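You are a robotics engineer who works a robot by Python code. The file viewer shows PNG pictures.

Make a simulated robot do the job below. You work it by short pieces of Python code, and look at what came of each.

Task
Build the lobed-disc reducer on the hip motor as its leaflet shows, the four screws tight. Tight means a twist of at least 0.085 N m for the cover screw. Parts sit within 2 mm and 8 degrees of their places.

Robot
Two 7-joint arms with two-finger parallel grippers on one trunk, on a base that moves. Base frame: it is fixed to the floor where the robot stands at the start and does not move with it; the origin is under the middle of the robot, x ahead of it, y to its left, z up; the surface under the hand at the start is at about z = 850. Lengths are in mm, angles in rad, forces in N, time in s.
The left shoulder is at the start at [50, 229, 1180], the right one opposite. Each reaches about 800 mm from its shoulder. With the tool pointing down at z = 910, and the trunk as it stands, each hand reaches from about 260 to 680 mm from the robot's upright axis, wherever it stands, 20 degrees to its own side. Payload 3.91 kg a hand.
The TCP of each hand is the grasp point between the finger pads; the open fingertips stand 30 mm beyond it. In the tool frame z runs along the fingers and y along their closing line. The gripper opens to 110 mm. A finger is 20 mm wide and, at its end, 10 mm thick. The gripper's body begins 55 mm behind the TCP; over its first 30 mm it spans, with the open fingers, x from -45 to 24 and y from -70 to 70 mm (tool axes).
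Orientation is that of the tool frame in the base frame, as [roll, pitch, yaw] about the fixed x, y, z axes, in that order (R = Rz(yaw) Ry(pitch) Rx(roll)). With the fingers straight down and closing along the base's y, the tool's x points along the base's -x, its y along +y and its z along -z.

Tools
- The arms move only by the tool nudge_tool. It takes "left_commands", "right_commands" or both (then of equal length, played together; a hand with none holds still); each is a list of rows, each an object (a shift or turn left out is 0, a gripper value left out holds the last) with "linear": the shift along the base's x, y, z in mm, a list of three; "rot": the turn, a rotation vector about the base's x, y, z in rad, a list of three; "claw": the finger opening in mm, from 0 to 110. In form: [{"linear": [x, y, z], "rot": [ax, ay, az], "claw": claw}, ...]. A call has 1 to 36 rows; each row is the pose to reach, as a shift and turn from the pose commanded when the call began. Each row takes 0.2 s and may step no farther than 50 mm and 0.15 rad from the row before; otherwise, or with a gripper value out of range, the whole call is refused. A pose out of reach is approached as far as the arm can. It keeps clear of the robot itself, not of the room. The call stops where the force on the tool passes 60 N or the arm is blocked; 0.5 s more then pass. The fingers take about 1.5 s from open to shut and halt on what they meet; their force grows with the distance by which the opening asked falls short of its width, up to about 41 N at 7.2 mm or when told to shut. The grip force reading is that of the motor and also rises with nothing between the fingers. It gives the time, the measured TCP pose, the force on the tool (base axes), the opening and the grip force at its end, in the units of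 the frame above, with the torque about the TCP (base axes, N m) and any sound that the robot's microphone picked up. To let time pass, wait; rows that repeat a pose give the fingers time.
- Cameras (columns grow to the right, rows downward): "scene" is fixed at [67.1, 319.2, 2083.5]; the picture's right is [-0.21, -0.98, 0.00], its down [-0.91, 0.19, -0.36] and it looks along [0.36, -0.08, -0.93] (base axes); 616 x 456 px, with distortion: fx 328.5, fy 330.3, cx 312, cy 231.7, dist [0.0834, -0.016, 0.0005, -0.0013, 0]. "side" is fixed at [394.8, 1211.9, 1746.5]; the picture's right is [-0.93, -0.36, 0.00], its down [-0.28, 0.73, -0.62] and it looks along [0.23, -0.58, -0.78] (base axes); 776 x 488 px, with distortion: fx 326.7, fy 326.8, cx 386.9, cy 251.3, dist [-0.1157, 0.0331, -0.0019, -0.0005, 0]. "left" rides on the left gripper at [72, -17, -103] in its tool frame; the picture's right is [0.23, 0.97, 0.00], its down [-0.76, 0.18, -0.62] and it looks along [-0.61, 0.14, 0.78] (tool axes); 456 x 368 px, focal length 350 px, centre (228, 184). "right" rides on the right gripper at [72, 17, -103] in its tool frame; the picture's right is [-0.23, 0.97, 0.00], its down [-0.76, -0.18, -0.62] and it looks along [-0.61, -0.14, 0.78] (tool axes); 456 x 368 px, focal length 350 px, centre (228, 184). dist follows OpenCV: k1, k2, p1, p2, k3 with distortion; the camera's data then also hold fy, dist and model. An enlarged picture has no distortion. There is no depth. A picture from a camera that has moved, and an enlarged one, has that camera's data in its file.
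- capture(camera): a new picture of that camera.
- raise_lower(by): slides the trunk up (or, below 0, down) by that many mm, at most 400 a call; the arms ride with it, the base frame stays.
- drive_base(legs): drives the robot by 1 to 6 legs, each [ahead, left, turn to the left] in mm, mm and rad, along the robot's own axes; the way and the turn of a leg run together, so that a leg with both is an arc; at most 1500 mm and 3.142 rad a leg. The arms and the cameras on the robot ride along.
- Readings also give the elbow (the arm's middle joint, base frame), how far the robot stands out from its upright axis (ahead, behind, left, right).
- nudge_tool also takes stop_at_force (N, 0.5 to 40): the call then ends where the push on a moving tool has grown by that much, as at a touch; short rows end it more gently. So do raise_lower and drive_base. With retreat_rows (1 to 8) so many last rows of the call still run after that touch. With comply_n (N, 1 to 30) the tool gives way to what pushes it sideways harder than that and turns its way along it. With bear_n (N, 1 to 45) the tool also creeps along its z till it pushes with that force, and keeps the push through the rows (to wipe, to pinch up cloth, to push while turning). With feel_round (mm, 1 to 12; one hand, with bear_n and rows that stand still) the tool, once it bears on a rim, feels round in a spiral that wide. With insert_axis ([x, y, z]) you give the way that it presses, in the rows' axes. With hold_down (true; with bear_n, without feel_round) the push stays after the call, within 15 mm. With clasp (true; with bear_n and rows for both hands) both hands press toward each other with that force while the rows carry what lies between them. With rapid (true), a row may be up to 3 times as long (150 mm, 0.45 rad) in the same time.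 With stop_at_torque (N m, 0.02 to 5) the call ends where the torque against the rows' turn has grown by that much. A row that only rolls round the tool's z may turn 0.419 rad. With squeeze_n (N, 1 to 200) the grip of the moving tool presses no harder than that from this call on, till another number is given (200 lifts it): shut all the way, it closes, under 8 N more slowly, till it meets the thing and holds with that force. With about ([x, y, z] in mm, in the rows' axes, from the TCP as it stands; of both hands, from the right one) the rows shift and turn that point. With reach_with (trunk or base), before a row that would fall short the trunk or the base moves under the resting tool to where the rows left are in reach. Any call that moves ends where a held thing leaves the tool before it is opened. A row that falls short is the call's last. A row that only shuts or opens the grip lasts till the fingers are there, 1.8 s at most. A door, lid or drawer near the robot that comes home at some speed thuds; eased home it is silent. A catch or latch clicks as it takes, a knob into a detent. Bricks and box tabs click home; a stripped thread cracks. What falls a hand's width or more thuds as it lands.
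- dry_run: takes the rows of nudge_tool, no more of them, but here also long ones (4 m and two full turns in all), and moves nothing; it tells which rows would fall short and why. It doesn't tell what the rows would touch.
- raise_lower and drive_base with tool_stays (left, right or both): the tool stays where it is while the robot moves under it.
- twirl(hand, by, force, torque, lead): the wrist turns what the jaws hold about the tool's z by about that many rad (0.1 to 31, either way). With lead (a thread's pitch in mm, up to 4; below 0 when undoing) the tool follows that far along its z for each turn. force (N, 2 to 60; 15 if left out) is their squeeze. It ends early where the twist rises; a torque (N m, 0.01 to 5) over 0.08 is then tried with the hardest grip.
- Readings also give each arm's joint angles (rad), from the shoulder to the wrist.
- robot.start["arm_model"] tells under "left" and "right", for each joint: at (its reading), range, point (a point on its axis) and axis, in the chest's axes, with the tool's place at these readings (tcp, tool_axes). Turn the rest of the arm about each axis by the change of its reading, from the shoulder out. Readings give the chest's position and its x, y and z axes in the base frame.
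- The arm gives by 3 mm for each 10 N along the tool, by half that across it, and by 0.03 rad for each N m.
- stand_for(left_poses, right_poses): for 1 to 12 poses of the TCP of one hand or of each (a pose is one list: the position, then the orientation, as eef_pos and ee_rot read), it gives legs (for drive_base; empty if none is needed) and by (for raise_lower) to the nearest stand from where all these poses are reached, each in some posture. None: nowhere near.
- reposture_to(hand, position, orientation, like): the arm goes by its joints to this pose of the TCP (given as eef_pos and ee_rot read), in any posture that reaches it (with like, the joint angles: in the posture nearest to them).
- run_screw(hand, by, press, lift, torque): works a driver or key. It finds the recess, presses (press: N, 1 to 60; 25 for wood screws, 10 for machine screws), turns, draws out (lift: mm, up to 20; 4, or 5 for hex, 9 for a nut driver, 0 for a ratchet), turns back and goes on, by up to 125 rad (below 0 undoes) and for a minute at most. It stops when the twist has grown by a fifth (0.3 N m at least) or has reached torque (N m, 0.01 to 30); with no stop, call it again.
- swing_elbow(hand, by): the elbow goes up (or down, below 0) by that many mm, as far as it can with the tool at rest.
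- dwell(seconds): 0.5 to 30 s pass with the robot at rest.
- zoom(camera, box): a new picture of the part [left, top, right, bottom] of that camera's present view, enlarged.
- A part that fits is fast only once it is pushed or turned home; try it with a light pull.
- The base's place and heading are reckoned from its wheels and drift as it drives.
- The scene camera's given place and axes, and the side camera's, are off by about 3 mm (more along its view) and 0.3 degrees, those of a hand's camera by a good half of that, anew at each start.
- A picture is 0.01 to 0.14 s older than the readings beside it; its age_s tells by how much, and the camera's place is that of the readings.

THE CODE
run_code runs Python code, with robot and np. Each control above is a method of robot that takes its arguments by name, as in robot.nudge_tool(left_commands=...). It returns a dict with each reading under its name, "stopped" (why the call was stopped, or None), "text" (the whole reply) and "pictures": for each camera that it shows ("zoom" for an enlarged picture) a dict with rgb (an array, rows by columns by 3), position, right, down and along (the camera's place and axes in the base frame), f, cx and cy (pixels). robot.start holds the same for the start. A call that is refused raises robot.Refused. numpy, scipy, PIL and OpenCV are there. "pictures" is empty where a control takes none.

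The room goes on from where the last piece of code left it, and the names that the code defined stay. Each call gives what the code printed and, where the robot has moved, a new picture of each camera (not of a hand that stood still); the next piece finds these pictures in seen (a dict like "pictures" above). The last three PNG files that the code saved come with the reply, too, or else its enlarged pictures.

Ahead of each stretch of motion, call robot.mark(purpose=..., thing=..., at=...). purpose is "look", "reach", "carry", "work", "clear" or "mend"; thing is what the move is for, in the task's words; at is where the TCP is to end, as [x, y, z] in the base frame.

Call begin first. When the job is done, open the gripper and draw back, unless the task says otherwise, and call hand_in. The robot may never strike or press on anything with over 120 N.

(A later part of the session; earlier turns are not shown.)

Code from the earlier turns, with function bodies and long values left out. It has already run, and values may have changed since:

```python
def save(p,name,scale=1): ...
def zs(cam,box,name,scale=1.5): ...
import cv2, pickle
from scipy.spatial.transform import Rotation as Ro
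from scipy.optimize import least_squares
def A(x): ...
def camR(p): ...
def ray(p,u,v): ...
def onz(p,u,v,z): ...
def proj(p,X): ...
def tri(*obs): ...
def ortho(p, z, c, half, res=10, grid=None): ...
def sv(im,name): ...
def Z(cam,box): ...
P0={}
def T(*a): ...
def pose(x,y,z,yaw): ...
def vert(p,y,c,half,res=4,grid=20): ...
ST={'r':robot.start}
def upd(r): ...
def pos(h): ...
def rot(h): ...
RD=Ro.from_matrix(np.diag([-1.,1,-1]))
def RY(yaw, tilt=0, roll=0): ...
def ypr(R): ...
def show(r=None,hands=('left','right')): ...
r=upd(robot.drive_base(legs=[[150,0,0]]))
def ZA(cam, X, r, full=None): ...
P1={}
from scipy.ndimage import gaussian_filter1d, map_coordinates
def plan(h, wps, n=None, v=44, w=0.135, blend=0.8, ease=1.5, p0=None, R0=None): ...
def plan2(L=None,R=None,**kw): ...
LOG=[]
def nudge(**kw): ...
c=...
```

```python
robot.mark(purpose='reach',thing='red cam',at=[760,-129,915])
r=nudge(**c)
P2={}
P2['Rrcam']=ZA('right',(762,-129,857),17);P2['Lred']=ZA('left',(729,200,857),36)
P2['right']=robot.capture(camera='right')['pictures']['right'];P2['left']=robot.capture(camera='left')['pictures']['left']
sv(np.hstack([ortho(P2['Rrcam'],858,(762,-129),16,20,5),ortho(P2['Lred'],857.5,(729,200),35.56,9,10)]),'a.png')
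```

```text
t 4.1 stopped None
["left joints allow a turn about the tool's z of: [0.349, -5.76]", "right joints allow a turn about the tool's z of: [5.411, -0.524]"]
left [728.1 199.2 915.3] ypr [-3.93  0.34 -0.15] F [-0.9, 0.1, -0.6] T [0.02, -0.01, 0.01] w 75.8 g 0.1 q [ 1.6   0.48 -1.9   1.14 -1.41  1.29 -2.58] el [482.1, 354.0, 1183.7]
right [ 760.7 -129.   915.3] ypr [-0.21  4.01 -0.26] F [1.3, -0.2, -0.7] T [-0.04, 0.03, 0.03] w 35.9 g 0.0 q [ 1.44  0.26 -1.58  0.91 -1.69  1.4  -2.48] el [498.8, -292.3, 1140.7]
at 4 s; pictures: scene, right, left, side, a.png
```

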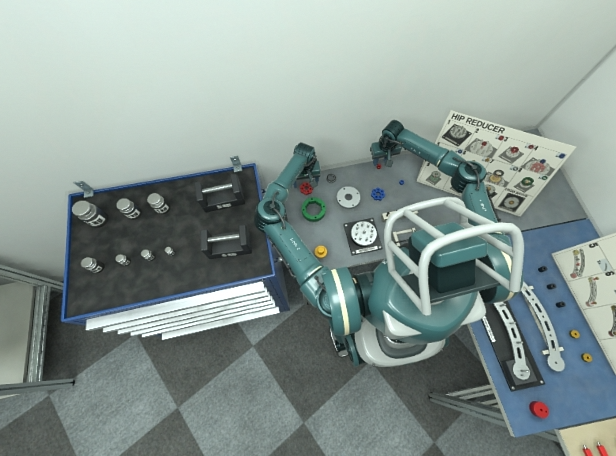

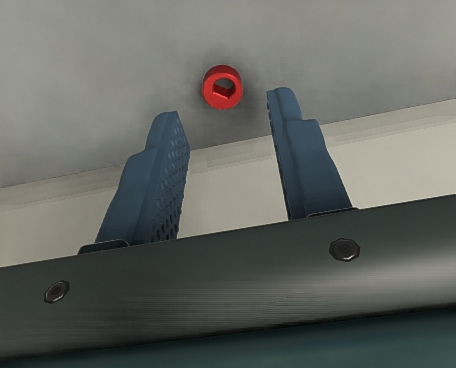

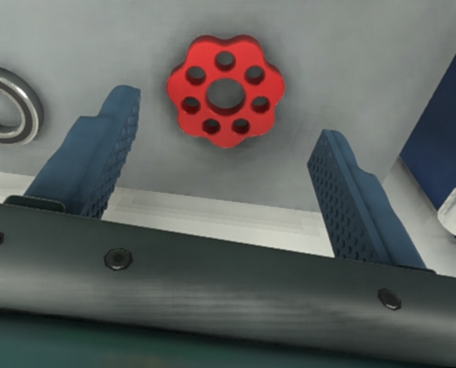

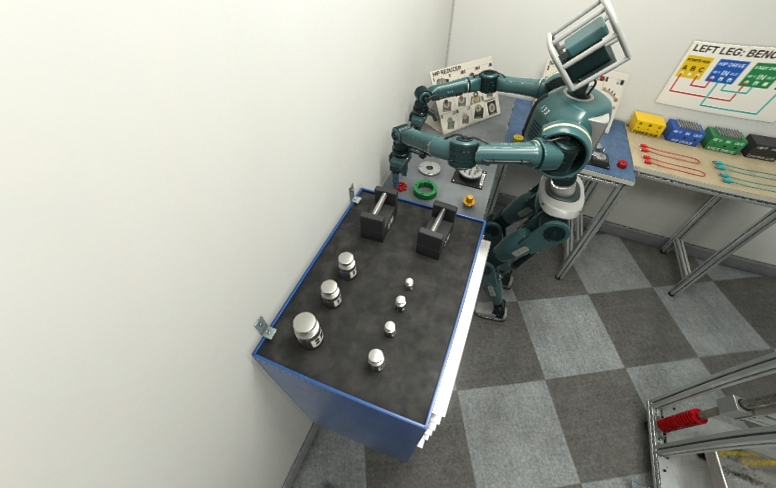

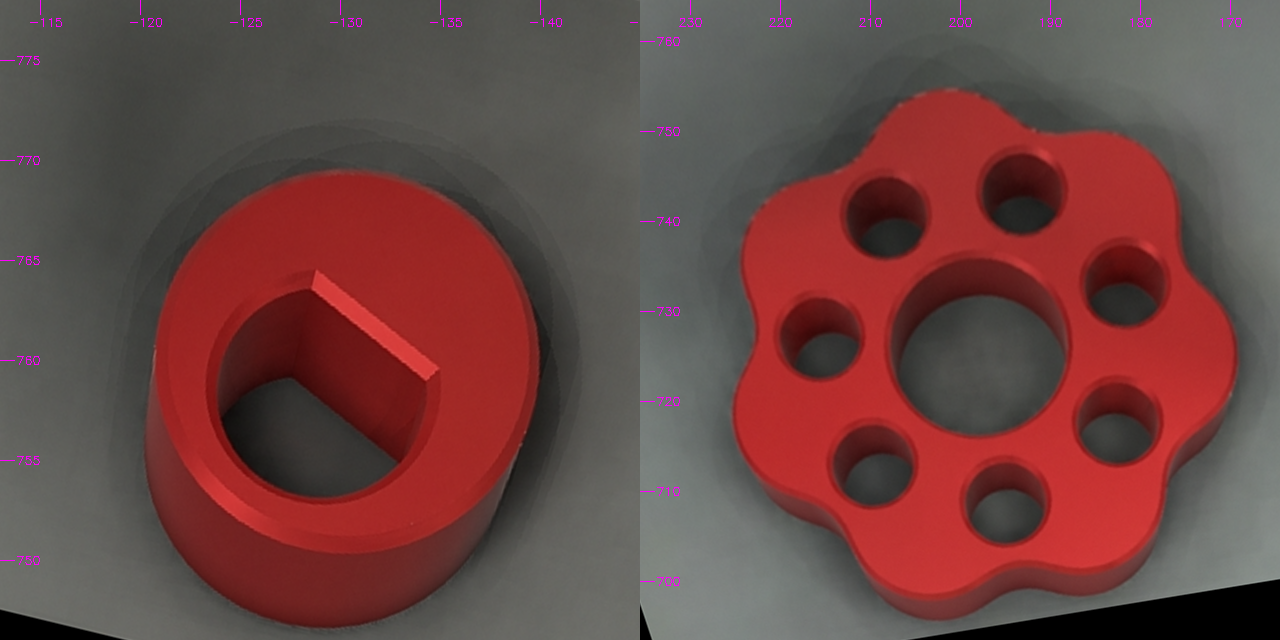

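```python
def circ(r,z,c=(0,0),a0=0,a1=360,n=None):
    n=n or max(12,int(abs(a1-a0)/360*2*np.pi*abs(r)*2)); a=np.radians(a0+(a1-a0)*(np.arange(n)+.5)/n)
    return np.stack([c[0]+r*np.cos(a),c[1]+r*np.sin(a),z+0*a,-np.sin(a),np.cos(a),0*a],1)
def line(p,q,n=14,trim=0.08):
    p,q=A(p),A(q);t=np.linspace(trim,1-trim,n)[:,None];d=(q-p)/np.linalg.norm(q-p)
    return np.hstack([p+(q-p)*t,d+0*t])
def xf(C,d):
    R=Ro.from_euler('xy',[d.get('tx',0),d.get('ty',0)],degrees=True)*Ro.from_euler('z',d.get('a',0),degrees=True)
    return np.hstack([R.apply(C[:,:3])+A([d['x'],d['y'],d['z']]),R.apply(C[:,3:])])
_bl={}
def blur(p,s):
    k=(id(p['rgb']),round(s,2))
    if k not in _bl:
        if len(_bl)>60:_bl.clear()
        _bl[k]=(p['rgb'],cv2.GaussianBlur(np.sqrt(p['rgb'].astype(np.float32)+4)*16,(0,0),s))
    return _bl[k][1]
def edges(p,C,rng,sig=0.8,mask=None):
    uv=proj(p,C[:,:3]);t=proj(p,C[:,:3]+0.01*C[:,3:])-uv;t/=np.linalg.norm(t,axis=1)[:,None];nn=np.stack([t[:,1],-t[:,0]],1)
    sc=p['f']/((C[:,:3]-A(p['position']))@camR(p))[:,2]
    rp=max(1.5,float(np.median(sc))*rng);st=0.25
    s=np.arange(-rp-0.5,rp+0.51,st);im=blur(p,sig);H,W=im.shape[:2]
    prof=0
    for k in(-1,0,1):
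        g=uv[:,None,:]+s[None,:,None]*nn[:,None,:]+k*t[:,None,:]-0.5
        prof=prof+np.stack([map_coordinates(im[...,ch],[g[...,1],g[...,0]],order=1,mode='nearest') for ch in range(3)],-1)/3
    gr=np.linalg.norm(prof[:,4:]-prof[:,:-4],axis=2);s=s[2:-2]
    gr=gaussian_filter1d(gr,1.5,axis=1,mode='nearest')
    pk=np.zeros_like(gr,bool);pk[:,1:-1]=(gr[:,1:-1]>=gr[:,:-2])&(gr[:,1:-1]>gr[:,2:])
    i=np.argmax(np.where(pk,gr,0)*np.exp(-0.5*(s/(rp*0.8))**2),1).clip(1,len(s)-2);j=np.arange(len(i))
    a,b,c_=gr[j,i-1],gr[j,i],gr[j,i+1];off=s[i]+st*0.5*(a-c_)/np.minimum(a-2*b+c_,-1e-6)
    ok=pk[j,i]&(b>1.5)&(uv[:,0]>3)&(uv[:,1]>3)&(uv[:,0]<W-3)&(uv[:,1]<H-3)
    if mask is not None: ok&=mask(p,C,uv)
    return uv+off.clip(-rp,rp)[:,None]*nn,nn,ok*np.minimum(b/8,1)**.5,sc
def fit(ps,model,d,free,rngs=(1,.6,.35,.25,.2),mask=None,verbose=True,sig=0.8):
    if isinstance(ps,dict): ps=[ps]
    d=dict(d)
    for rng in rngs:
        d0=dict(d)
        E=[edges(p,xf(model(d,p,d0),d),rng,sig,mask) for p in ps]
        def res(x):
            dd=dict(d);dd.update(zip(free,x));o=[]
            for p,(e,nn,w,sc) in zip(ps,E):
                o.append(w*np.sum((proj(p,xf(model(dd,p,d0),dd)[:,:3])-e)*nn,1)/sc)
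            return np.concatenate(o)
        s=least_squares(res,[d[k] for k in free],loss='cauchy',f_scale=max(0.05,rng/4),diff_step=None,x_scale=1.0)
        d.update(zip(free,map(float,s.x)))
    w=np.concatenate([e[2] for e in E]);rr=np.abs(s.fun[w>0]/w[w>0])
    if verbose: print({k:round(d[k],2) for k in free},'n %d/%d med %.3f'%((w>0).sum(),len(w),np.median(rr)))
    return d
def overlay(p,Cs,scale=2,col=(0,255,255)):
    im=cv2.resize(p['rgb'].astype(np.uint8),None,fx=scale,fy=scale,interpolation=cv2.INTER_CUBIC)
    if not isinstance(Cs,list): Cs=[Cs]
    for C,cc in zip(Cs,[col,(255,255,0),(255,0,255),(0,255,0)]):
        for u,v in proj(p,C[:,:3])*scale-0.5: cv2.circle(im,(int(u*8),int(v*8)),8,cc,-1,cv2.LINE_AA,3)
    return im
def viewaz(p,d):  # azimuth (deg, object frame) from the object toward the camera
    v=A(p['position'])-A([d['x'],d['y'],d['z']]); return np.degrees(np.arctan2(v[1],v[0]))-d.get('a',0)
def Dshape(r,f,z,n=40):
    h=np.sqrt(max(r*r-f*f,.01));a=np.degrees(np.arctan2(h,f))
    return np.vstack([circ(r,z,(0,0),a+4,356-a,n),line((f,-h,z),(f,h,z),20)])
def m_cam(d,p,d0):  # origin: bore axis at the top face; +x toward the flat
    az=viewaz(p,d0);c=d['c'];e=(d['e'],0)
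    return np.vstack([circ(d['R'],-c,e,n=70),circ(d['R']-d['co'],0,e,n=50),Dshape(d['r'],d['f'],-c),Dshape(d['r']+d['ch'],d['f']+d['ch'],0),circ(d['R'],-d['H']+c,e,az-65,az+65,30)])
rc=dict(x=758.7,y=-129.15,z=858,a=-38,R=9.6,r=5.25,f=3.6,e=1.75,c=0.55,co=0.55,ch=0.6,H=10.5)
rc=fit(P2['Rrcam'],m_cam,rc,['x','y','a'],rngs=(.4,.3))
rc=fit(P2['Rrcam'],m_cam,rc,['x','y','a','R','r','f','e','co','ch','H','c'],rngs=(.3,.25,.2,.15))
rc1=fit(P1['Rrcam'],m_cam,dict(rc,x=rc['x']+2.3,y=rc['y']+1.25),['x','y','a','R','r','f','e','H'],rngs=(.4,.3,.25,.2))
sv(np.hstack([overlay(P2['Rrcam'],xf(m_cam(rc,P2['Rrcam'],rc),rc)),overlay(P1['Rrcam'],xf(m_cam(rc1,P1['Rrcam'],rc1),rc1))]),'a.png')
def m_disc(d,p,d0):  # origin: centre of the top face; +x toward a hole
    c=d['c'];o=[circ(d['rb'],-c,n=60)]
    for k in range(7):
        a=k*2*np.pi/7;o.append(circ(d['rh'],-c,(d['Rh']*np.cos(a),d['Rh']*np.sin(a)),n=24))
    return np.vstack(o)
rd=dict(x=726,y=197.9,z=857.5,a=188.8,rb=9.75,rh=4.4,Rh=17.6,c=0.5)
rd=fit(P2['Lred'],m_disc,rd,['x','y','a','rb','rh','Rh'],rngs=(.6,.4,.3,.2))
rd1=fit(P1['Lred'],m_disc,dict(rd,x=729,y=199.4),['x','y','a','rb','rh','Rh'],rngs=(.8,.4,.3,.2))
sv(np.hstack([overlay(P2['Lred'],xf(m_disc(rd,0,0),rd)),overlay(P1['Lred'],xf(m_disc(rd1,0,0),rd1))]),'b.png')
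for h,PP in(('right',P2['right']),('left',P2['left'])):
    print(h,rot(h).inv().apply(A(PP['position'])-pos(h)),(rot(h).inv().as_matrix()@camR(PP)).T)
```

```text
{'x': 758.82, 'y': -129.28, 'a': -38.93} n 256/270 med 0.077
{'x': 758.66, 'y': -129.17, 'a': -38.69, 'R': 9.65, 'r': 5.25, 'f': 3.74, 'e': 2.03, 'co': 0.62, 'ch': 0.63, 'H': 10.11, 'c': 0.61} n 249/270 med 0.007
{'x': 761.13, 'y': -127.76, 'a': -38.83, 'R': 9.59, 'r': 5.25, 'f': 3.72, 'e': 1.99, 'H': 10.14} n 236/270 med 0.015
{'x': 726.24, 'y': 197.95, 'a': 189.78, 'rb': 9.86, 'rh': 4.47, 'Rh': 17.68} n 228/228 med 0.024
{'x': 729.12, 'y': 199.7, 'a': 189.69, 'rb': 9.85, 'rh': 4.49, 'Rh': 17.65} n 212/228 med 0.025
right [  71.894   17.347 -102.259] [[-0.228  0.974 -0.   ]
 [-0.764 -0.179 -0.62 ]
 [-0.604 -0.141  0.784]]
left [  73.431  -16.778 -102.099] [[ 0.228  0.974 -0.001]
 [-0.764  0.178 -0.62 ]
 [-0.604  0.142  0.784]]
at 4 s; pictures: a.png, b.png
```

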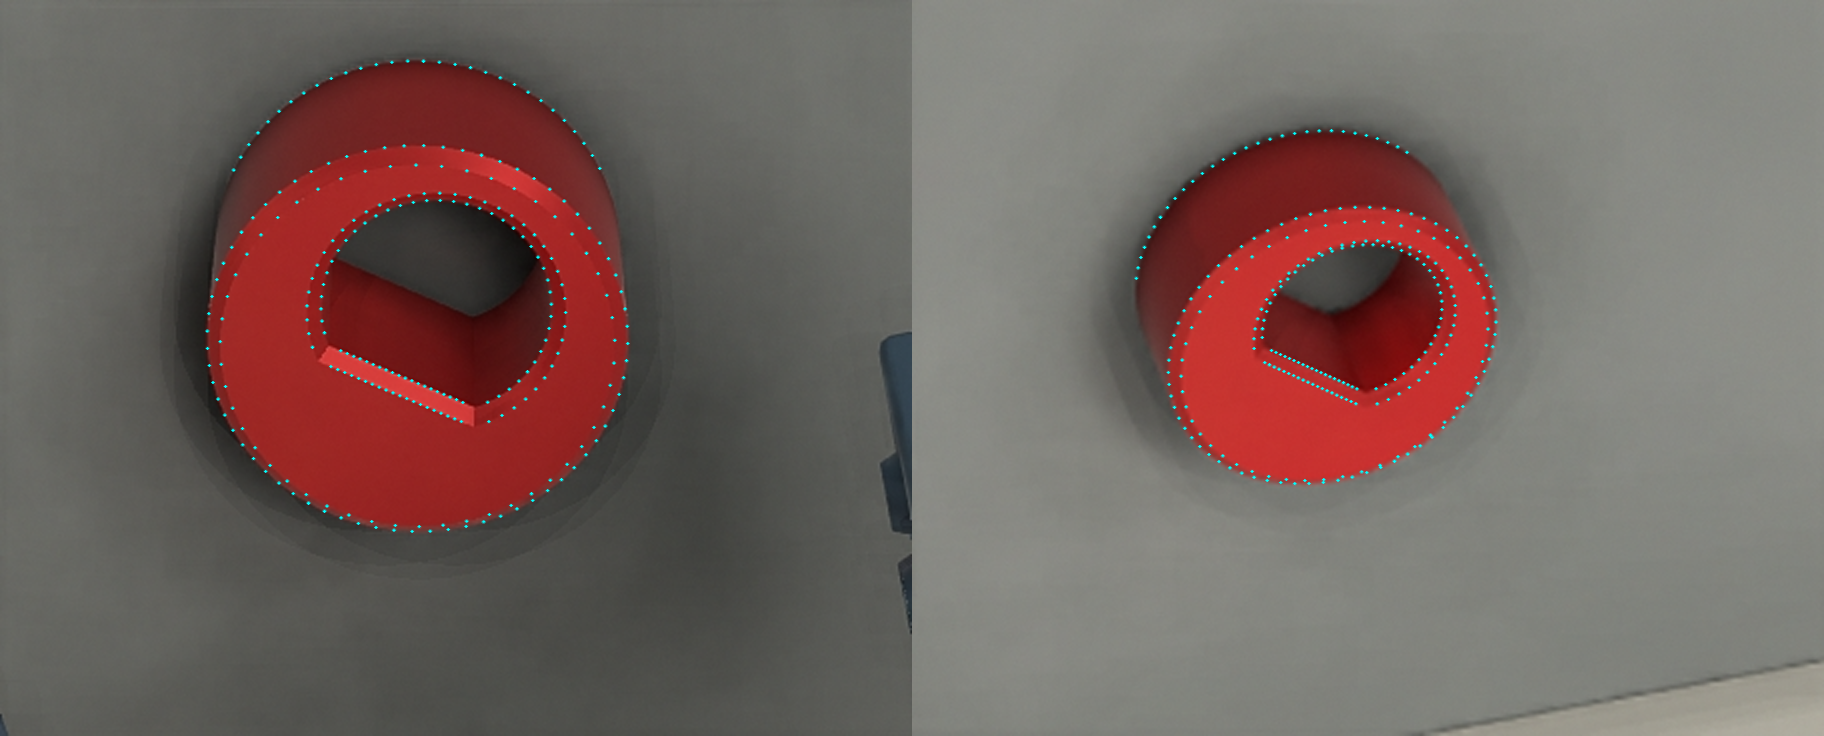

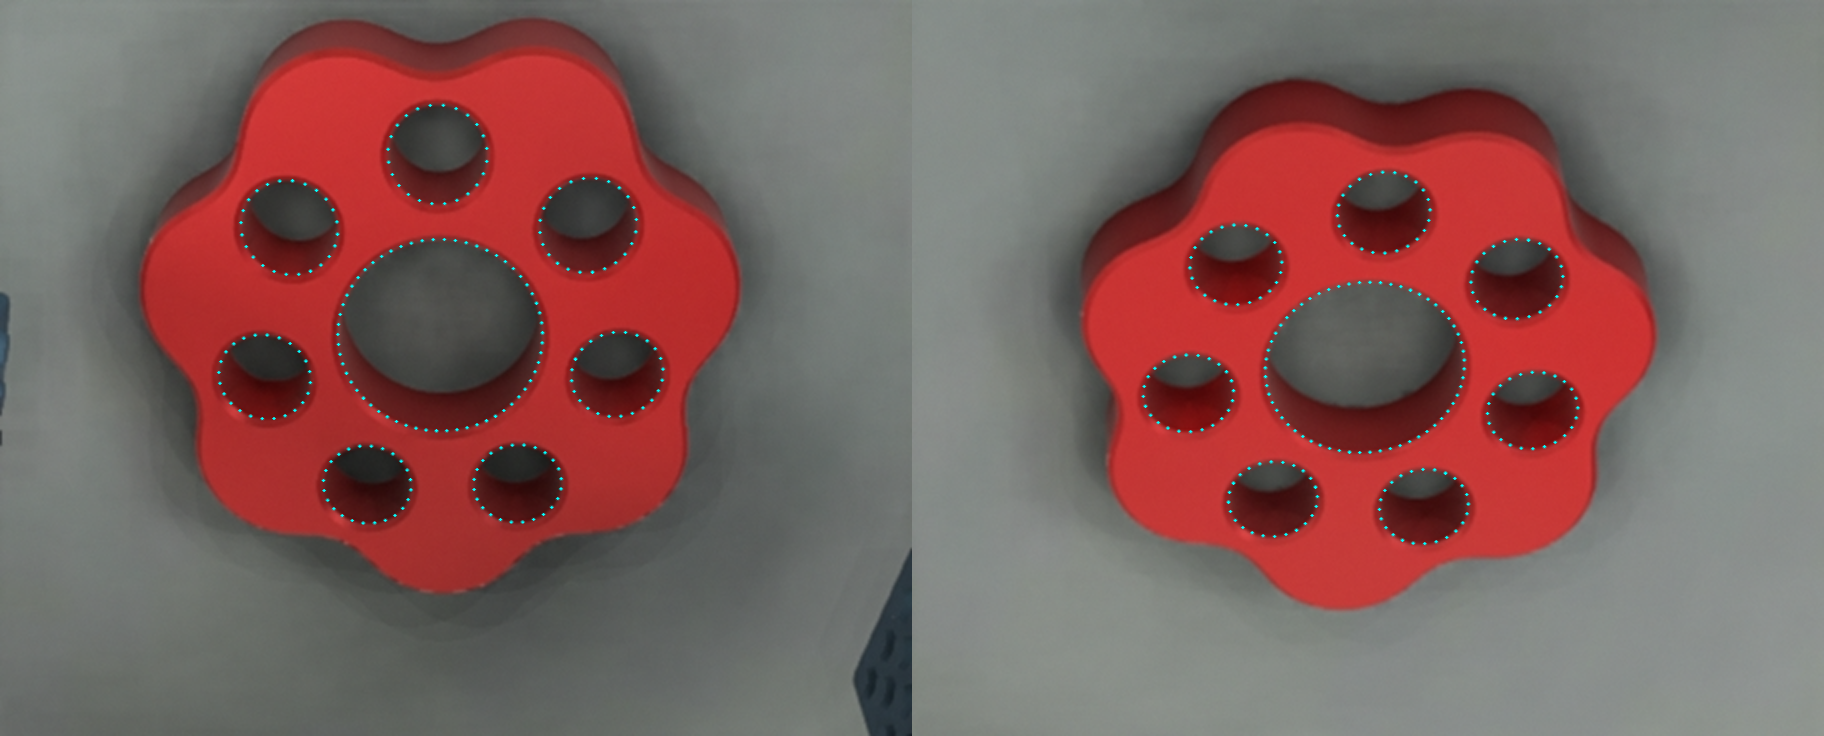

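```python
def toolpic(p,h):
    q=dict(p);Ri=rot(h).inv()
    q['position']=Ri.apply(A(p['position'])-pos(h))
    for k in('right','down','along'): q[k]=Ri.apply(A(p[k]))
    return q
def m_fing(w,hw=10,zt=30):
    o=[]
    for s in(-1,1):
        y=s*w/2
        o+=[line((hw,y,zt),(hw,y,-10),40,0),line((-hw,y,zt),(-hw,y,-10),40,0),line((-hw,y,zt),(hw,y,zt),20,0),line((hw,y,zt),(hw,y+s*10,zt),10,0)]
    return np.vstack(o)
FR=toolpic(Z('right',[120,70,330,215]),'right');FL=toolpic(Z('left',[70,70,200,180]),'left');FL2=toolpic(Z('left',[285,115,405,215]),'left')
sv(overlay(FR,m_fing(ST['right_gripper_width']),3),'a.png')
sv(np.hstack([overlay(FL,m_fing(ST['left_gripper_width']),2),overlay(FL2,m_fing(ST['left_gripper_width']),2)]),'b.png')
```

```text
at 4 s; pictures: a.png, b.png
```

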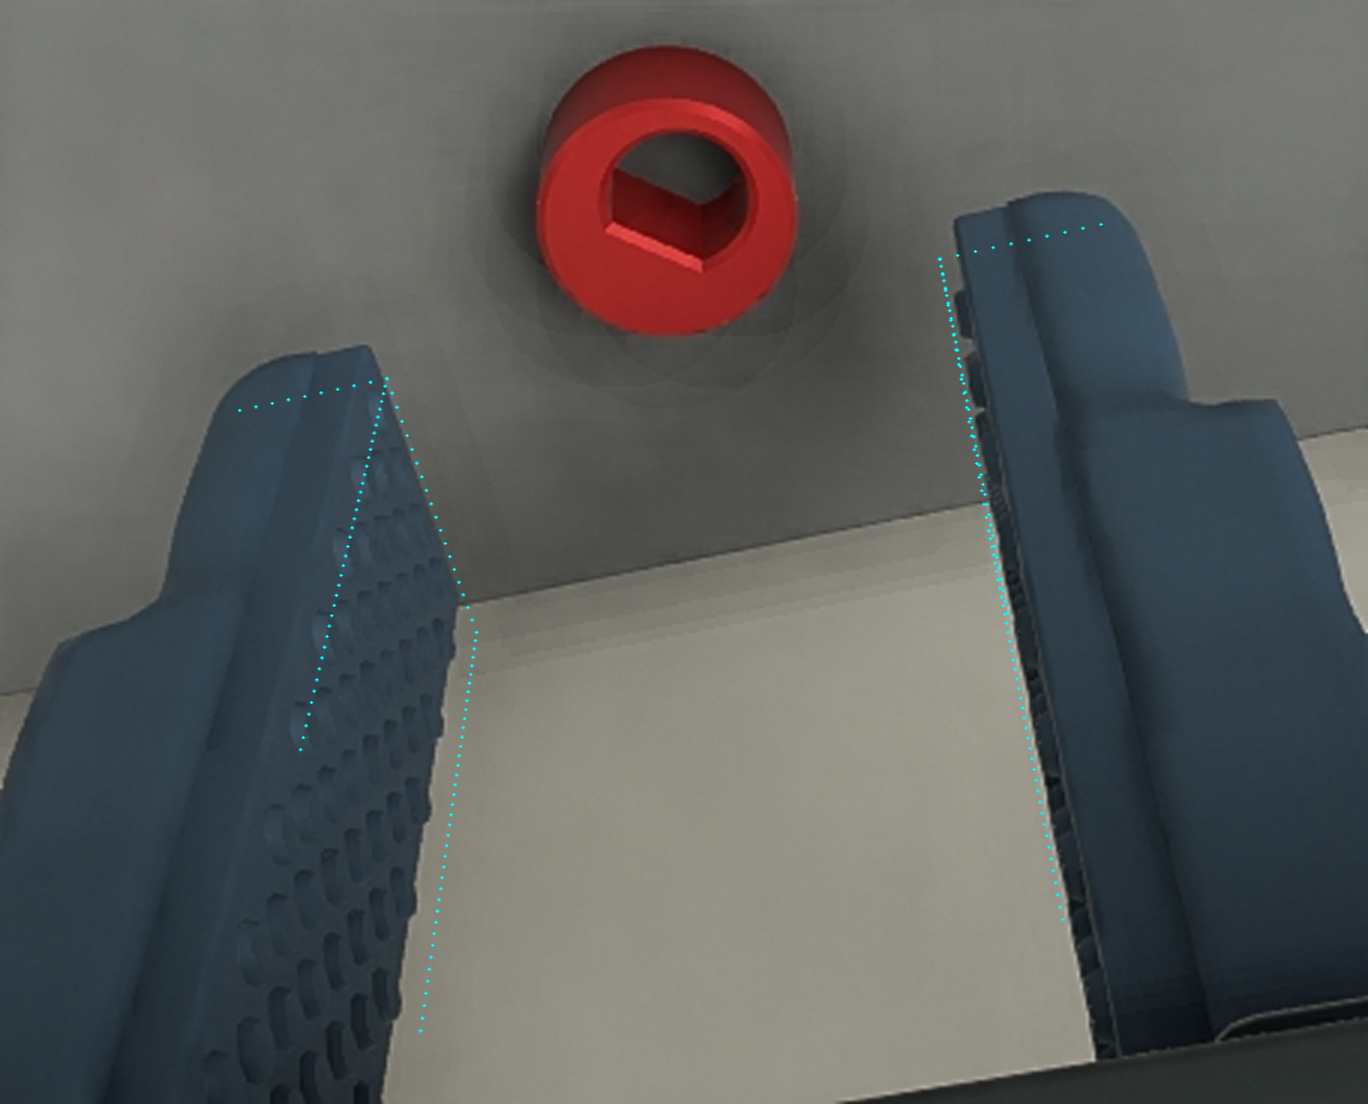

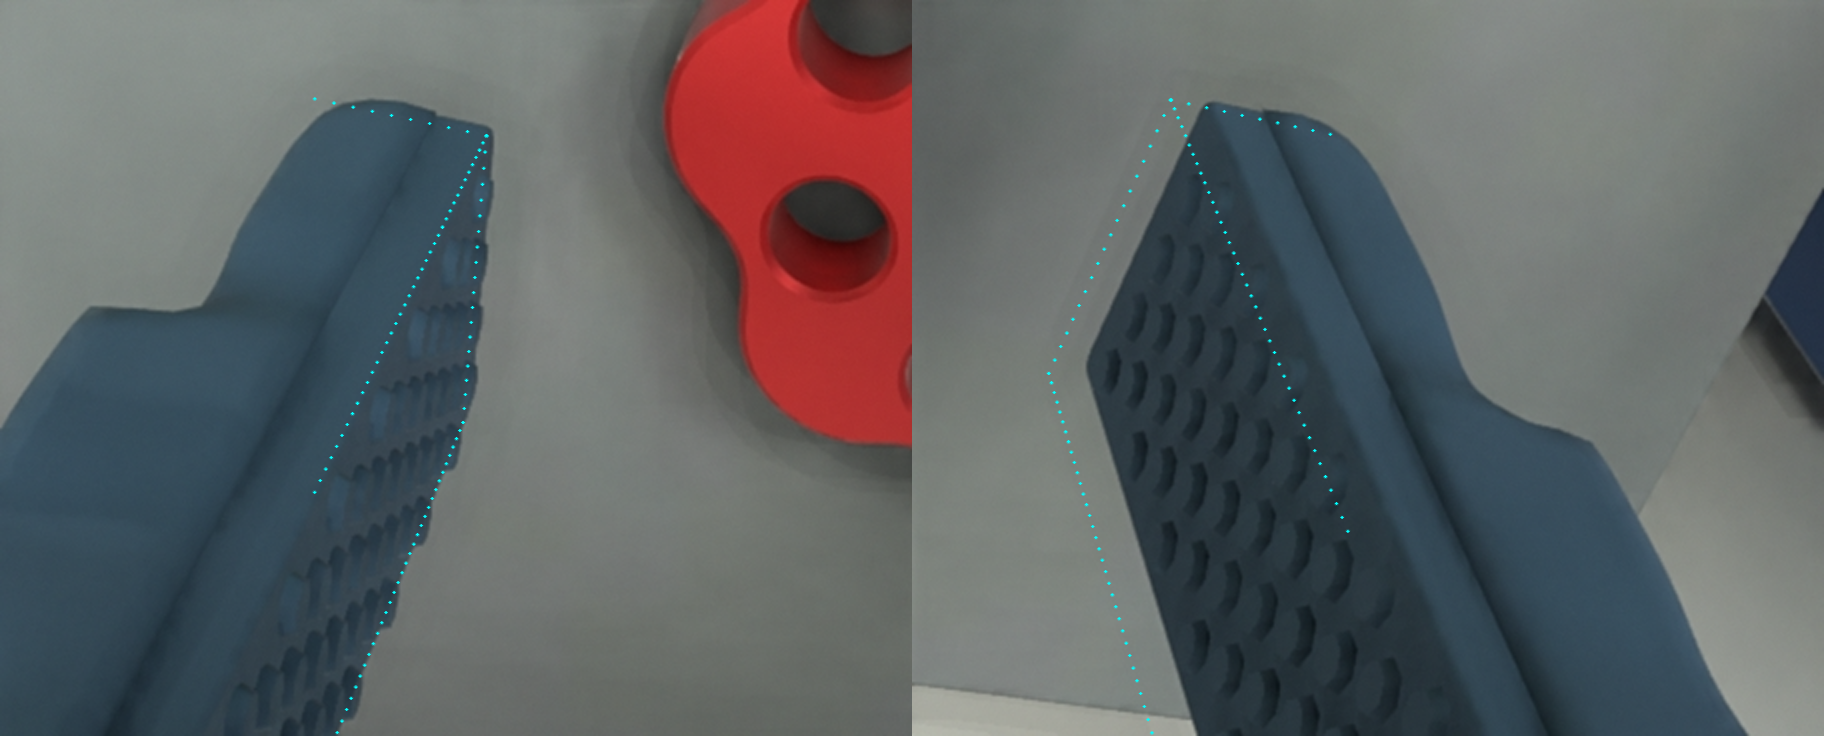

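```python
def toolpic2(p,P,E):
    q=dict(p);Ri=Ro.from_euler('xyz',E).inv()
    q['position']=Ri.apply(A(p['position'])-A(P))
    for k in('right','down','along'): q[k]=Ri.apply(A(p[k]))
    return q
S0=robot.start
def m_tip(d,p,d0):
    o=[];w=p['w'];hw=d['hw']
    for s in p['sides']:
        y=s*(w/2+d['rec'])
        o+=[line((hw,y+s*.6,30),(hw,y+s*2.4,30),10,0)]
        if abs(y-p['position'][1])>12:
            o+=[line((-hw,y,30),(hw,y,30),24,0.1)]
            if abs(y-p['position'][1])>35: o+=[line((-hw,y,30),(-hw-d['tp'],y,10),20,0.1)]
    return np.vstack(o)
def tp0(k,h,sides):
    q=toolpic2(P0[k],S0[h+'_eef_pos'],S0[h+'_ee_rot']);q['w']=S0[h+'_gripper_width'];q['sides']=sides;return q
FR['w']=35.9;FR['sides']=[-1,1];FL['w']=75.8;FL['sides']=[-1];FL2['w']=75.8;FL2['sides']=[1]
RR=[FR,tp0('Rscr','right',[1]),tp0('right','right',[-1,1])]
LL=[FL,FL2,tp0('Lmot','left',[-1]),tp0('left','left',[-1,1])]
for q in RR+LL: print(q['position'])
fr=fit(RR,m_tip,dict(x=1.7,y=0.3,z=1.3,rec=0.7,hw=10,tp=0.3),['x','y','z','rec','tp'],rngs=(1.2,1,.7,.5,.4,.3))
fl=fit(LL,m_tip,dict(x=0,y=1.1,z=0,rec=0.7,hw=10,tp=0.3),['x','y','z','rec','tp'],rngs=(1.2,1,.7,.5,.4,.3))
fr2=fit(RR,m_tip,fr,['x','y','z','rec','tp','hw'],rngs=(.4,.3))
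fl2=fit(LL,m_tip,fl,['x','y','z','rec','tp','hw'],rngs=(.4,.3))
sv(np.hstack([overlay(q,xf(m_tip(fr2,q,0),fr2),2) for q in RR[:2]]),'a.png')
sv(np.hstack([overlay(q,xf(m_tip(fl2,q,0),fl2),2) for q in LL[:2]]),'b.png')
```

```text
[  71.894   17.347 -102.259]
[  69.937   15.68  -103.661]
[  69.937   15.68  -103.661]
[  73.431  -16.778 -102.099]
[  73.431  -16.778 -102.099]
[  72.94   -16.95  -102.156]
[  72.94   -16.95  -102.156]
{'x': 0.68, 'y': 0.12, 'z': 4.05, 'rec': 1.48, 'tp': -0.25} n 176/226 med 0.059
{'x': -0.99, 'y': 1.19, 'z': 3.13, 'rec': 2.11, 'tp': -0.14} n 180/250 med 0.055
{'x': 0.82, 'y': 0.13, 'z': 4.01, 'rec': 1.46, 'tp': 0.12, 'hw': 9.88} n 177/226 med 0.056
{'x': -0.88, 'y': 1.17, 'z': 3.04, 'rec': 2.07, 'tp': 0.05, 'hw': 9.92} n 181/250 med 0.033
at 4 s; pictures: a.png, b.png
```

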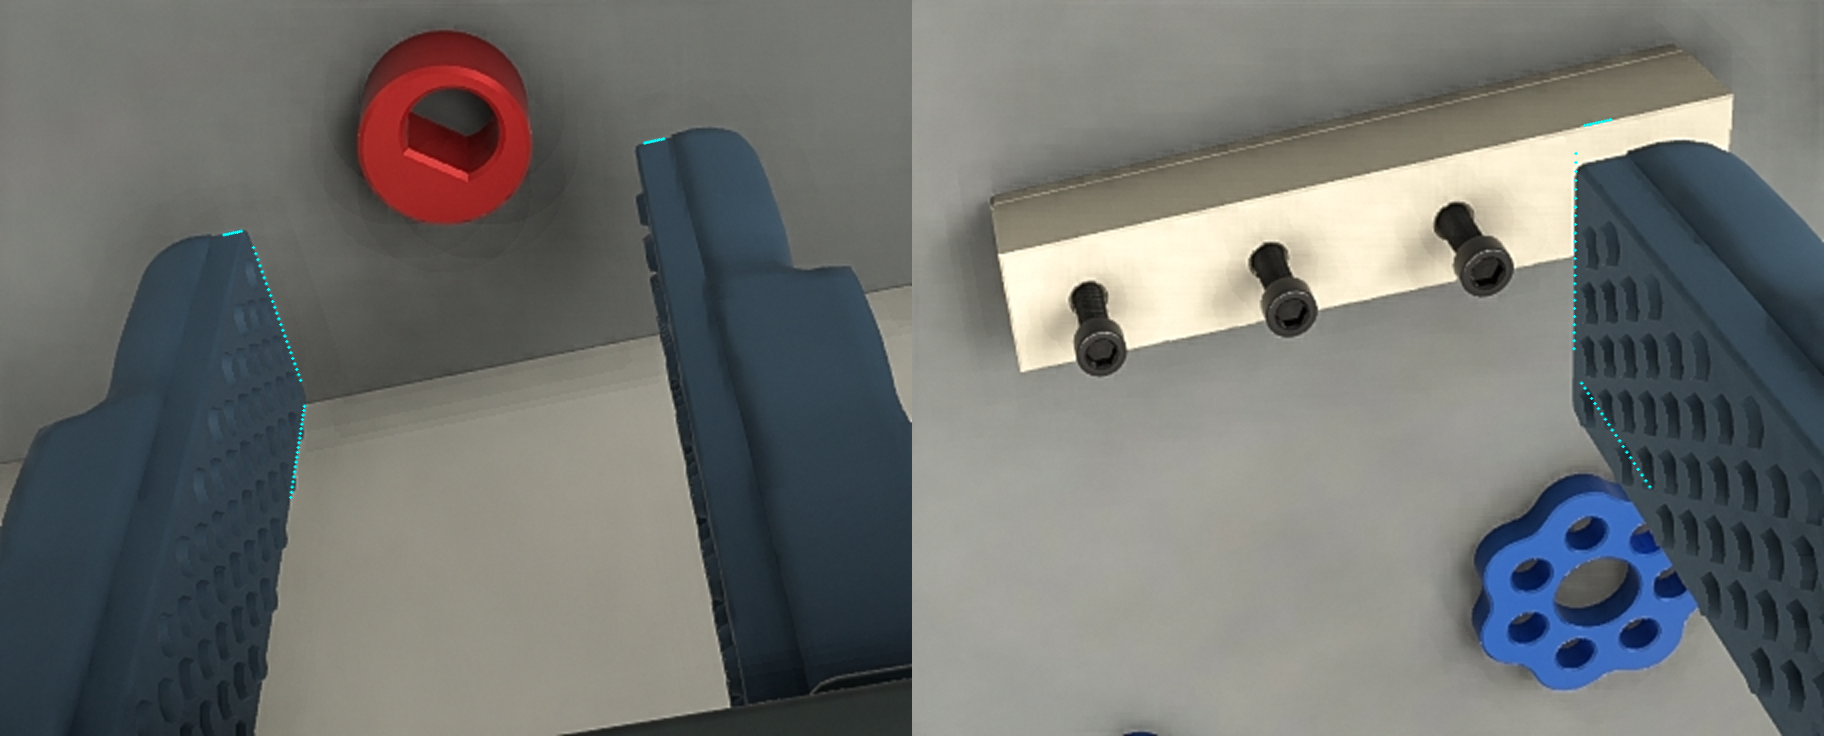

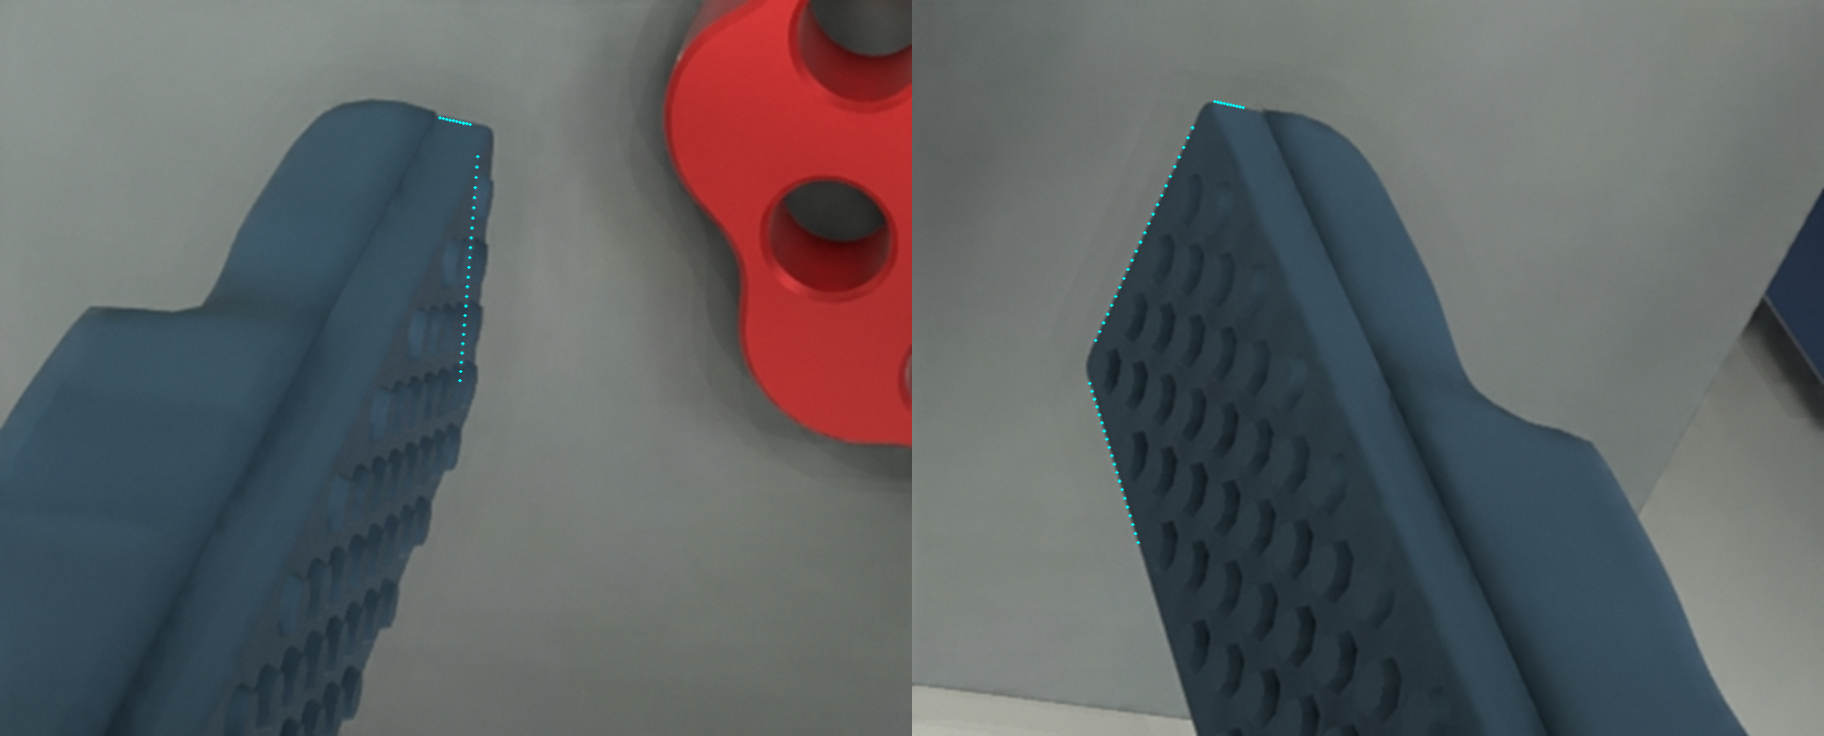

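```python
MOUNT={'right':(A([72,17,-103]),A([[-0.228,0.974,0],[-0.764,-0.179,-0.62],[-0.604,-0.141,0.784]]).T),'left':(A([72,-17,-103]),A([[0.228,0.974,0],[-0.764,0.179,-0.62],[-0.604,0.141,0.784]]).T)}
S1={'left_eef_pos':[546.6,118.1,1190.7],'left_ee_rot':[3.141,0.001,-3.141],'right_eef_pos':[571.4,-226.5,1141.2],'right_ee_rot':[-3.141,-0.001,3.138]}
for h in('left','right'):
    for PP,SS in((P0,S0),(P1,S1),(P2,ST)):
        q=toolpic2(PP[h],SS[h+'_eef_pos'],SS[h+'_ee_rot']);print(h,PP[h]['position'],q['position'],np.round(q['along'],4),np.round(q['right'],4),np.degrees(Ro.from_matrix(camR(q)@MOUNT[h][1].T).as_rotvec()))
print(P2['Rrcam']['position'],P2['right']['position'],seen['right']['position'],P2['Rrcam']['along'],seen['right']['along'])
def intool(p,h,**kw):
    q=dict(p);q['position']=MOUNT[h][0].copy()
    for i,k in enumerate(('right','down','along')): q[k]=MOUNT[h][1][:,i].copy()
    q.update(kw);return q
RR=[intool(q,'right') for q in RR];LL=[intool(q,'left') for q in LL]
fr=fit(RR,m_tip,dict(x=1.7,y=0.3,z=1.3,rec=0.7,hw=10,tp=0.1),['x','y','z','rec'],rngs=(1.2,1,.7,.5,.4,.3))
fl=fit(LL,m_tip,dict(x=-1,y=1.1,z=0,rec=0.7,hw=10,tp=0.1),['x','y','z','rec'],rngs=(1.2,1,.7,.5,.4,.3))
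fr2=fit(RR,m_tip,fr,['x','y','z','rec','tp','hw'],rngs=(.4,.3))
fl2=fit(LL,m_tip,fl,['x','y','z','rec','tp','hw'],rngs=(.4,.3))
sv(np.hstack([overlay(q,xf(m_tip(fr2,q,0),fr2),1.5) for q in RR]),'a.png')
sv(np.hstack([overlay(q,xf(m_tip(fl2,q,0),fl2),1.1) for q in LL]),'b.png')
```

```text
left [ 326.9  103.5 1293.2] [  72.94   -16.95  -102.156] [-0.607  0.139  0.782] [0.225 0.974 0.001] [ 0.01  -0.214  0.18 ]
left [ 474.3  102.3 1293.6] [  72.206  -15.696 -102.982] [-0.607  0.14   0.782] [0.225 0.974 0.001] [-0.022 -0.207  0.187]
left [ 653.1  187.8 1017. ] [  73.431  -16.778 -102.099] [-0.604  0.142  0.784] [ 0.228  0.974 -0.001] [-0.061  0.012 -0.013]
right [ 354.3 -208.4 1244.8] [  69.937   15.68  -103.661] [-0.606 -0.141  0.783] [-0.225  0.974  0.002] [ 0.143 -0.114 -0.157]
right [ 500.  -209.7 1244.6] [  71.563   16.482 -103.338] [-0.607 -0.139  0.782] [-0.226  0.974 -0.002] [-0.046 -0.216 -0.106]
right [ 681.9 -110.9 1012.2] [  71.894   17.347 -102.259] [-0.604 -0.141  0.784] [-0.228  0.974 -0.   ] [ 0.005 -0.008 -0.019]
[ 681.9 -110.9 1012.2] [ 681.9 -110.9 1012.2] [ 681.9 -110.9 1012.2] [ 0.657 -0.147 -0.74 ] [ 0.657 -0.147 -0.74 ]
{'x': 1.18, 'y': 0.43, 'z': 2.16, 'rec': 1.85} n 176/226 med 0.054
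{'x': -1.48, 'y': 1.08, 'z': 0.48, 'rec': 1.24} n 207/250 med 0.057
{'x': 1.16, 'y': 0.43, 'z': 2.44, 'rec': 1.92, 'tp': 0.23, 'hw': 10.03} n 184/226 med 0.060
{'x': -0.57, 'y': 0.87, 'z': -0.91, 'rec': 0.67, 'tp': 0.07, 'hw': 9.7} n 204/250 med 0.034
at 4 s; pictures: none, as the robot has not moved
```

```python
for h in MOUNT:
    s=-1 if h=='right' else 1
    M=A([[s*0.226,0.974,0],[-0.7625,s*0.177,-0.622],[-0.606,s*0.1405,0.783]]).T;u,_,vt=np.linalg.svd(M);MOUNT[h]=(MOUNT[h][0],u@vt)
RR=[intool(q,'right') for q in RR];LL=[intool(q,'left') for q in LL]
fr=fit(RR,m_tip,dict(x=2.4,y=0.7,z=0,rec=0.7,hw=9.8,tp=0.1),['x','y','z'],rngs=(1,.7,.5,.4,.3))
fl=fit(LL,m_tip,dict(x=-.6,y=.9,z=-.9,rec=0.7,hw=9.8,tp=0.1),['x','y','z'],rngs=(1,.7,.5,.4,.3))
FOFF={'right':A([fr[k] for k in 'xyz']),'left':A([fl[k] for k in 'xyz'])}
def camtcp(p,h):  # TCP pose implied by a hand picture's own camera data
    R=camR(p)@MOUNT[h][1].T; return A(p['position'])-R@(MOUNT[h][0]-FOFF[h]),Ro.from_matrix(R)
CAM=dict(R=9.55,r=5.2,f=3.7,e=2.0,c=0.6,co=0.6,ch=0.62,H=10.0)
rc=fit(P2['Rrcam'],m_cam,dict(rc,**CAM,z=859.6,x=757.85,y=-129.0),['x','y','z','a'],rngs=(.3,.2,.15))
tp,tR=camtcp(P2['Rrcam'],'right');print(tp,ypr(tR))
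cen=xf(A([[2.,0,0,1,0,0]]),rc)[0,:3];print(cen,'in tool',tR.inv().apply(cen-tp))
```

```text
{'x': 3.26, 'y': 0.35, 'z': -2.42} n 221/226 med 0.075
{'x': -0.92, 'y': 0.84, 'z': -1.0} n 187/250 med 0.040
{'x': 757.87, 'y': -128.98, 'z': 859.59, 'a': -38.68} n 250/270 med 0.007
[ 757.205 -128.335  916.577] [-0.296  3.887 -0.223]
[ 759.426 -130.23   859.591] in tool [ 1.636 -1.662 57.013]
at 4 s; pictures: none, as the robot has not moved
```

```python
FRa=intool(Z('right',[140,100,210,165]),'right',w=35.9,sides=[-1]);FRb=intool(Z('right',[250,78,310,128]),'right',w=35.9,sides=[1])
sv(np.hstack([overlay(q,xf(m_tip(fr,q,0),fr),2) for q in (FRa,FRb)]),'a.png')
sv(np.hstack([overlay(q,xf(m_tip(fr,q,0),fr),2) for q in RR[1:]]),'b.png')
```

```text
at 4 s; pictures: a.png, b.png
```

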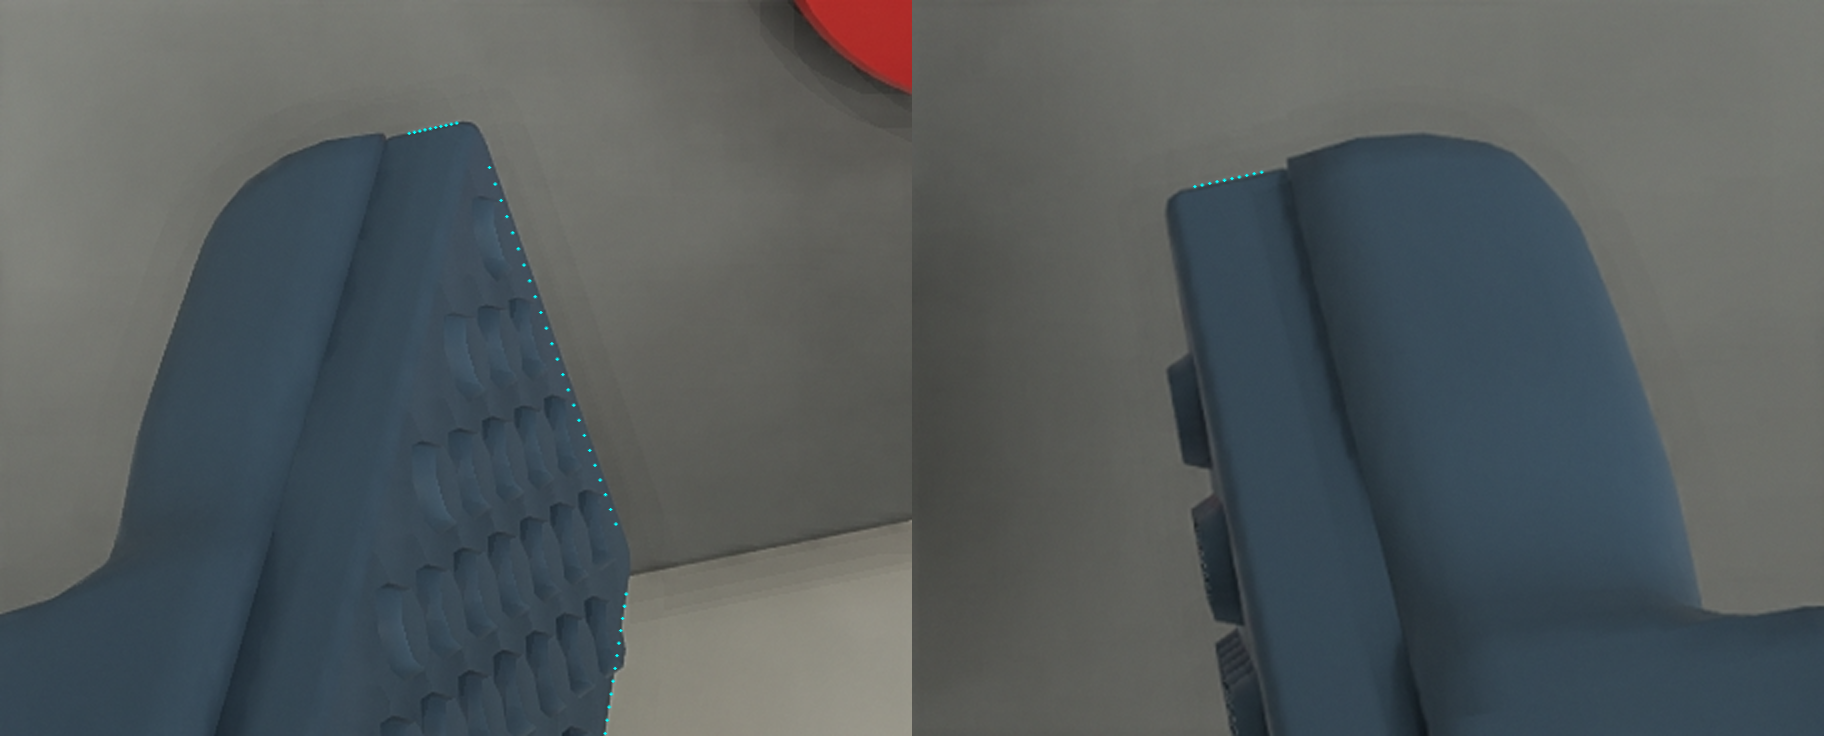

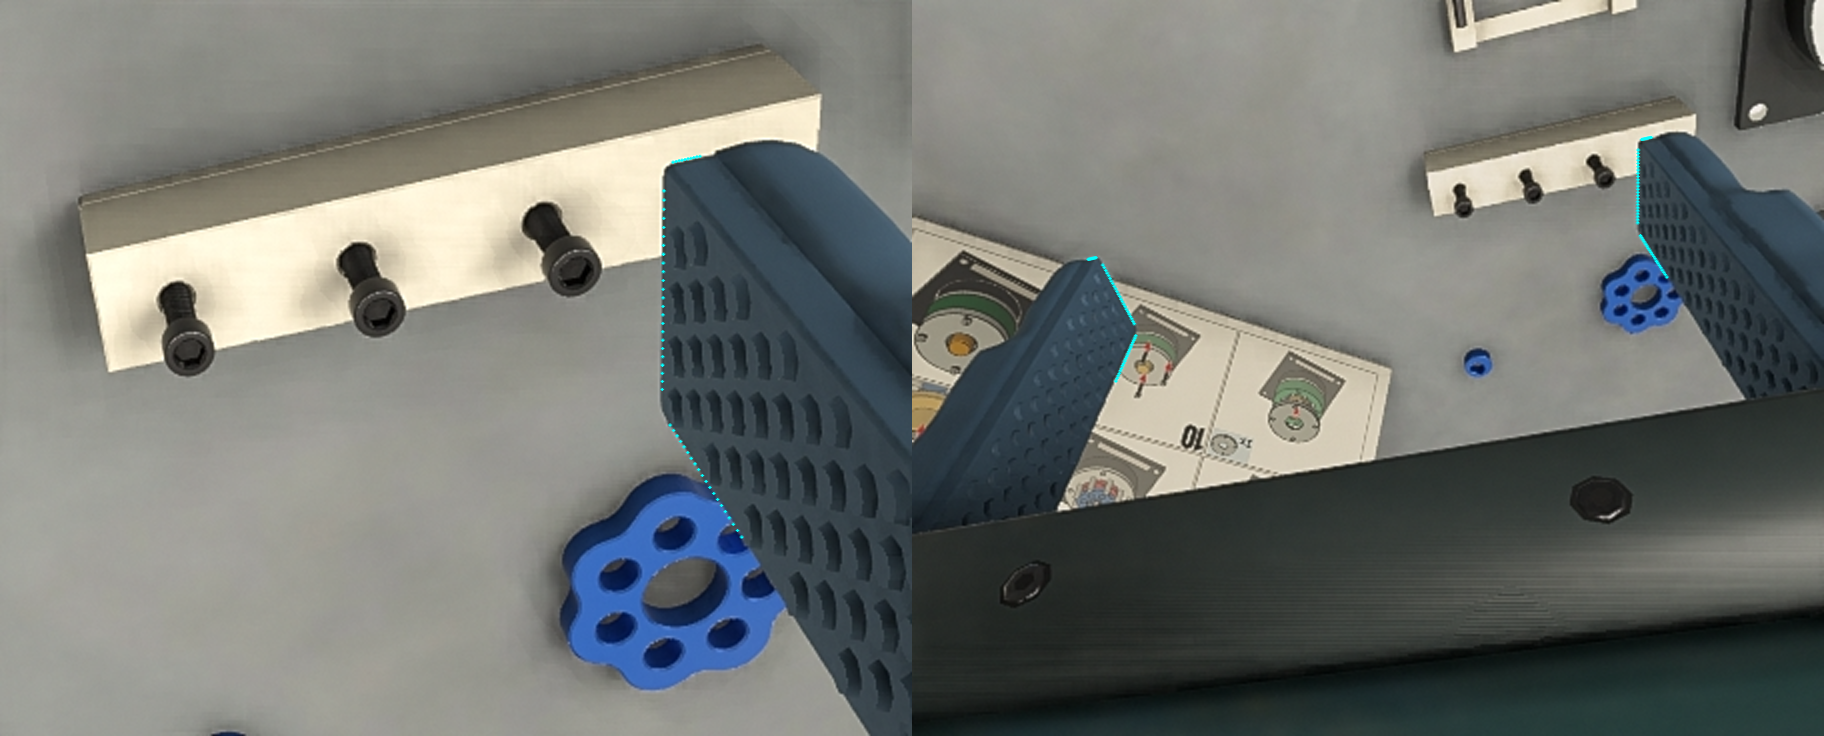

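```python
def rel(h,steps,**kw):
    # steps: list of (shift xyz, rotvec or None, claw or None) rows as given
    rows=[]
    for s in steps:
        row={'linear':[float(x) for x in s[0]]}
        if len(s)>1 and s[1] is not None: row['rot']=[float(x) for x in s[1]]
        if len(s)>2 and s[2] is not None: row['claw']=float(s[2])
        rows.append(row)
    return nudge(**{h+'_commands':rows},**kw)
sh=tR.apply(tR.inv().apply(cen-tp)-A([0.5,0,23.6]));print(sh)
robot.mark(purpose='reach',thing='red cam',at=list(pos('right')+sh))
r=rel('right',[(sh*A([.6,.6,.3]),None,30),(sh*A([1,1,.7]),None,30),(sh*A([1,1,.93]),None,30),(sh,None,30),(sh,None,0)],squeeze_n=15)
def HZ(h,tool_pt,r):
    p=robot.capture(camera=h)['pictures'][h];tp,tR=camtcp(p,h);return ZA(h,tp+tR.apply(tool_pt),r,p)
G=HZ('right',(0,0,25),18);save(G,'a.png',2)
```

```text
[  1.121  -1.798 -33.407]
t 7.4 stopped None
["right joints allow a turn about the tool's z of: [5.585, -0.349]"]
right [ 761.2 -131.3  882.6] ypr [0.32 3.95 0.21] F [-0.5, -1.6, -0.1] T [0.02, -0.02, -0.05] w 18.4 g 12.6 q [ 1.39  0.25 -1.6   0.87 -1.7   1.34 -2.51] el [498.9, -287.8, 1125.8]
at 7 s; pictures: scene, right, side, a.png
```

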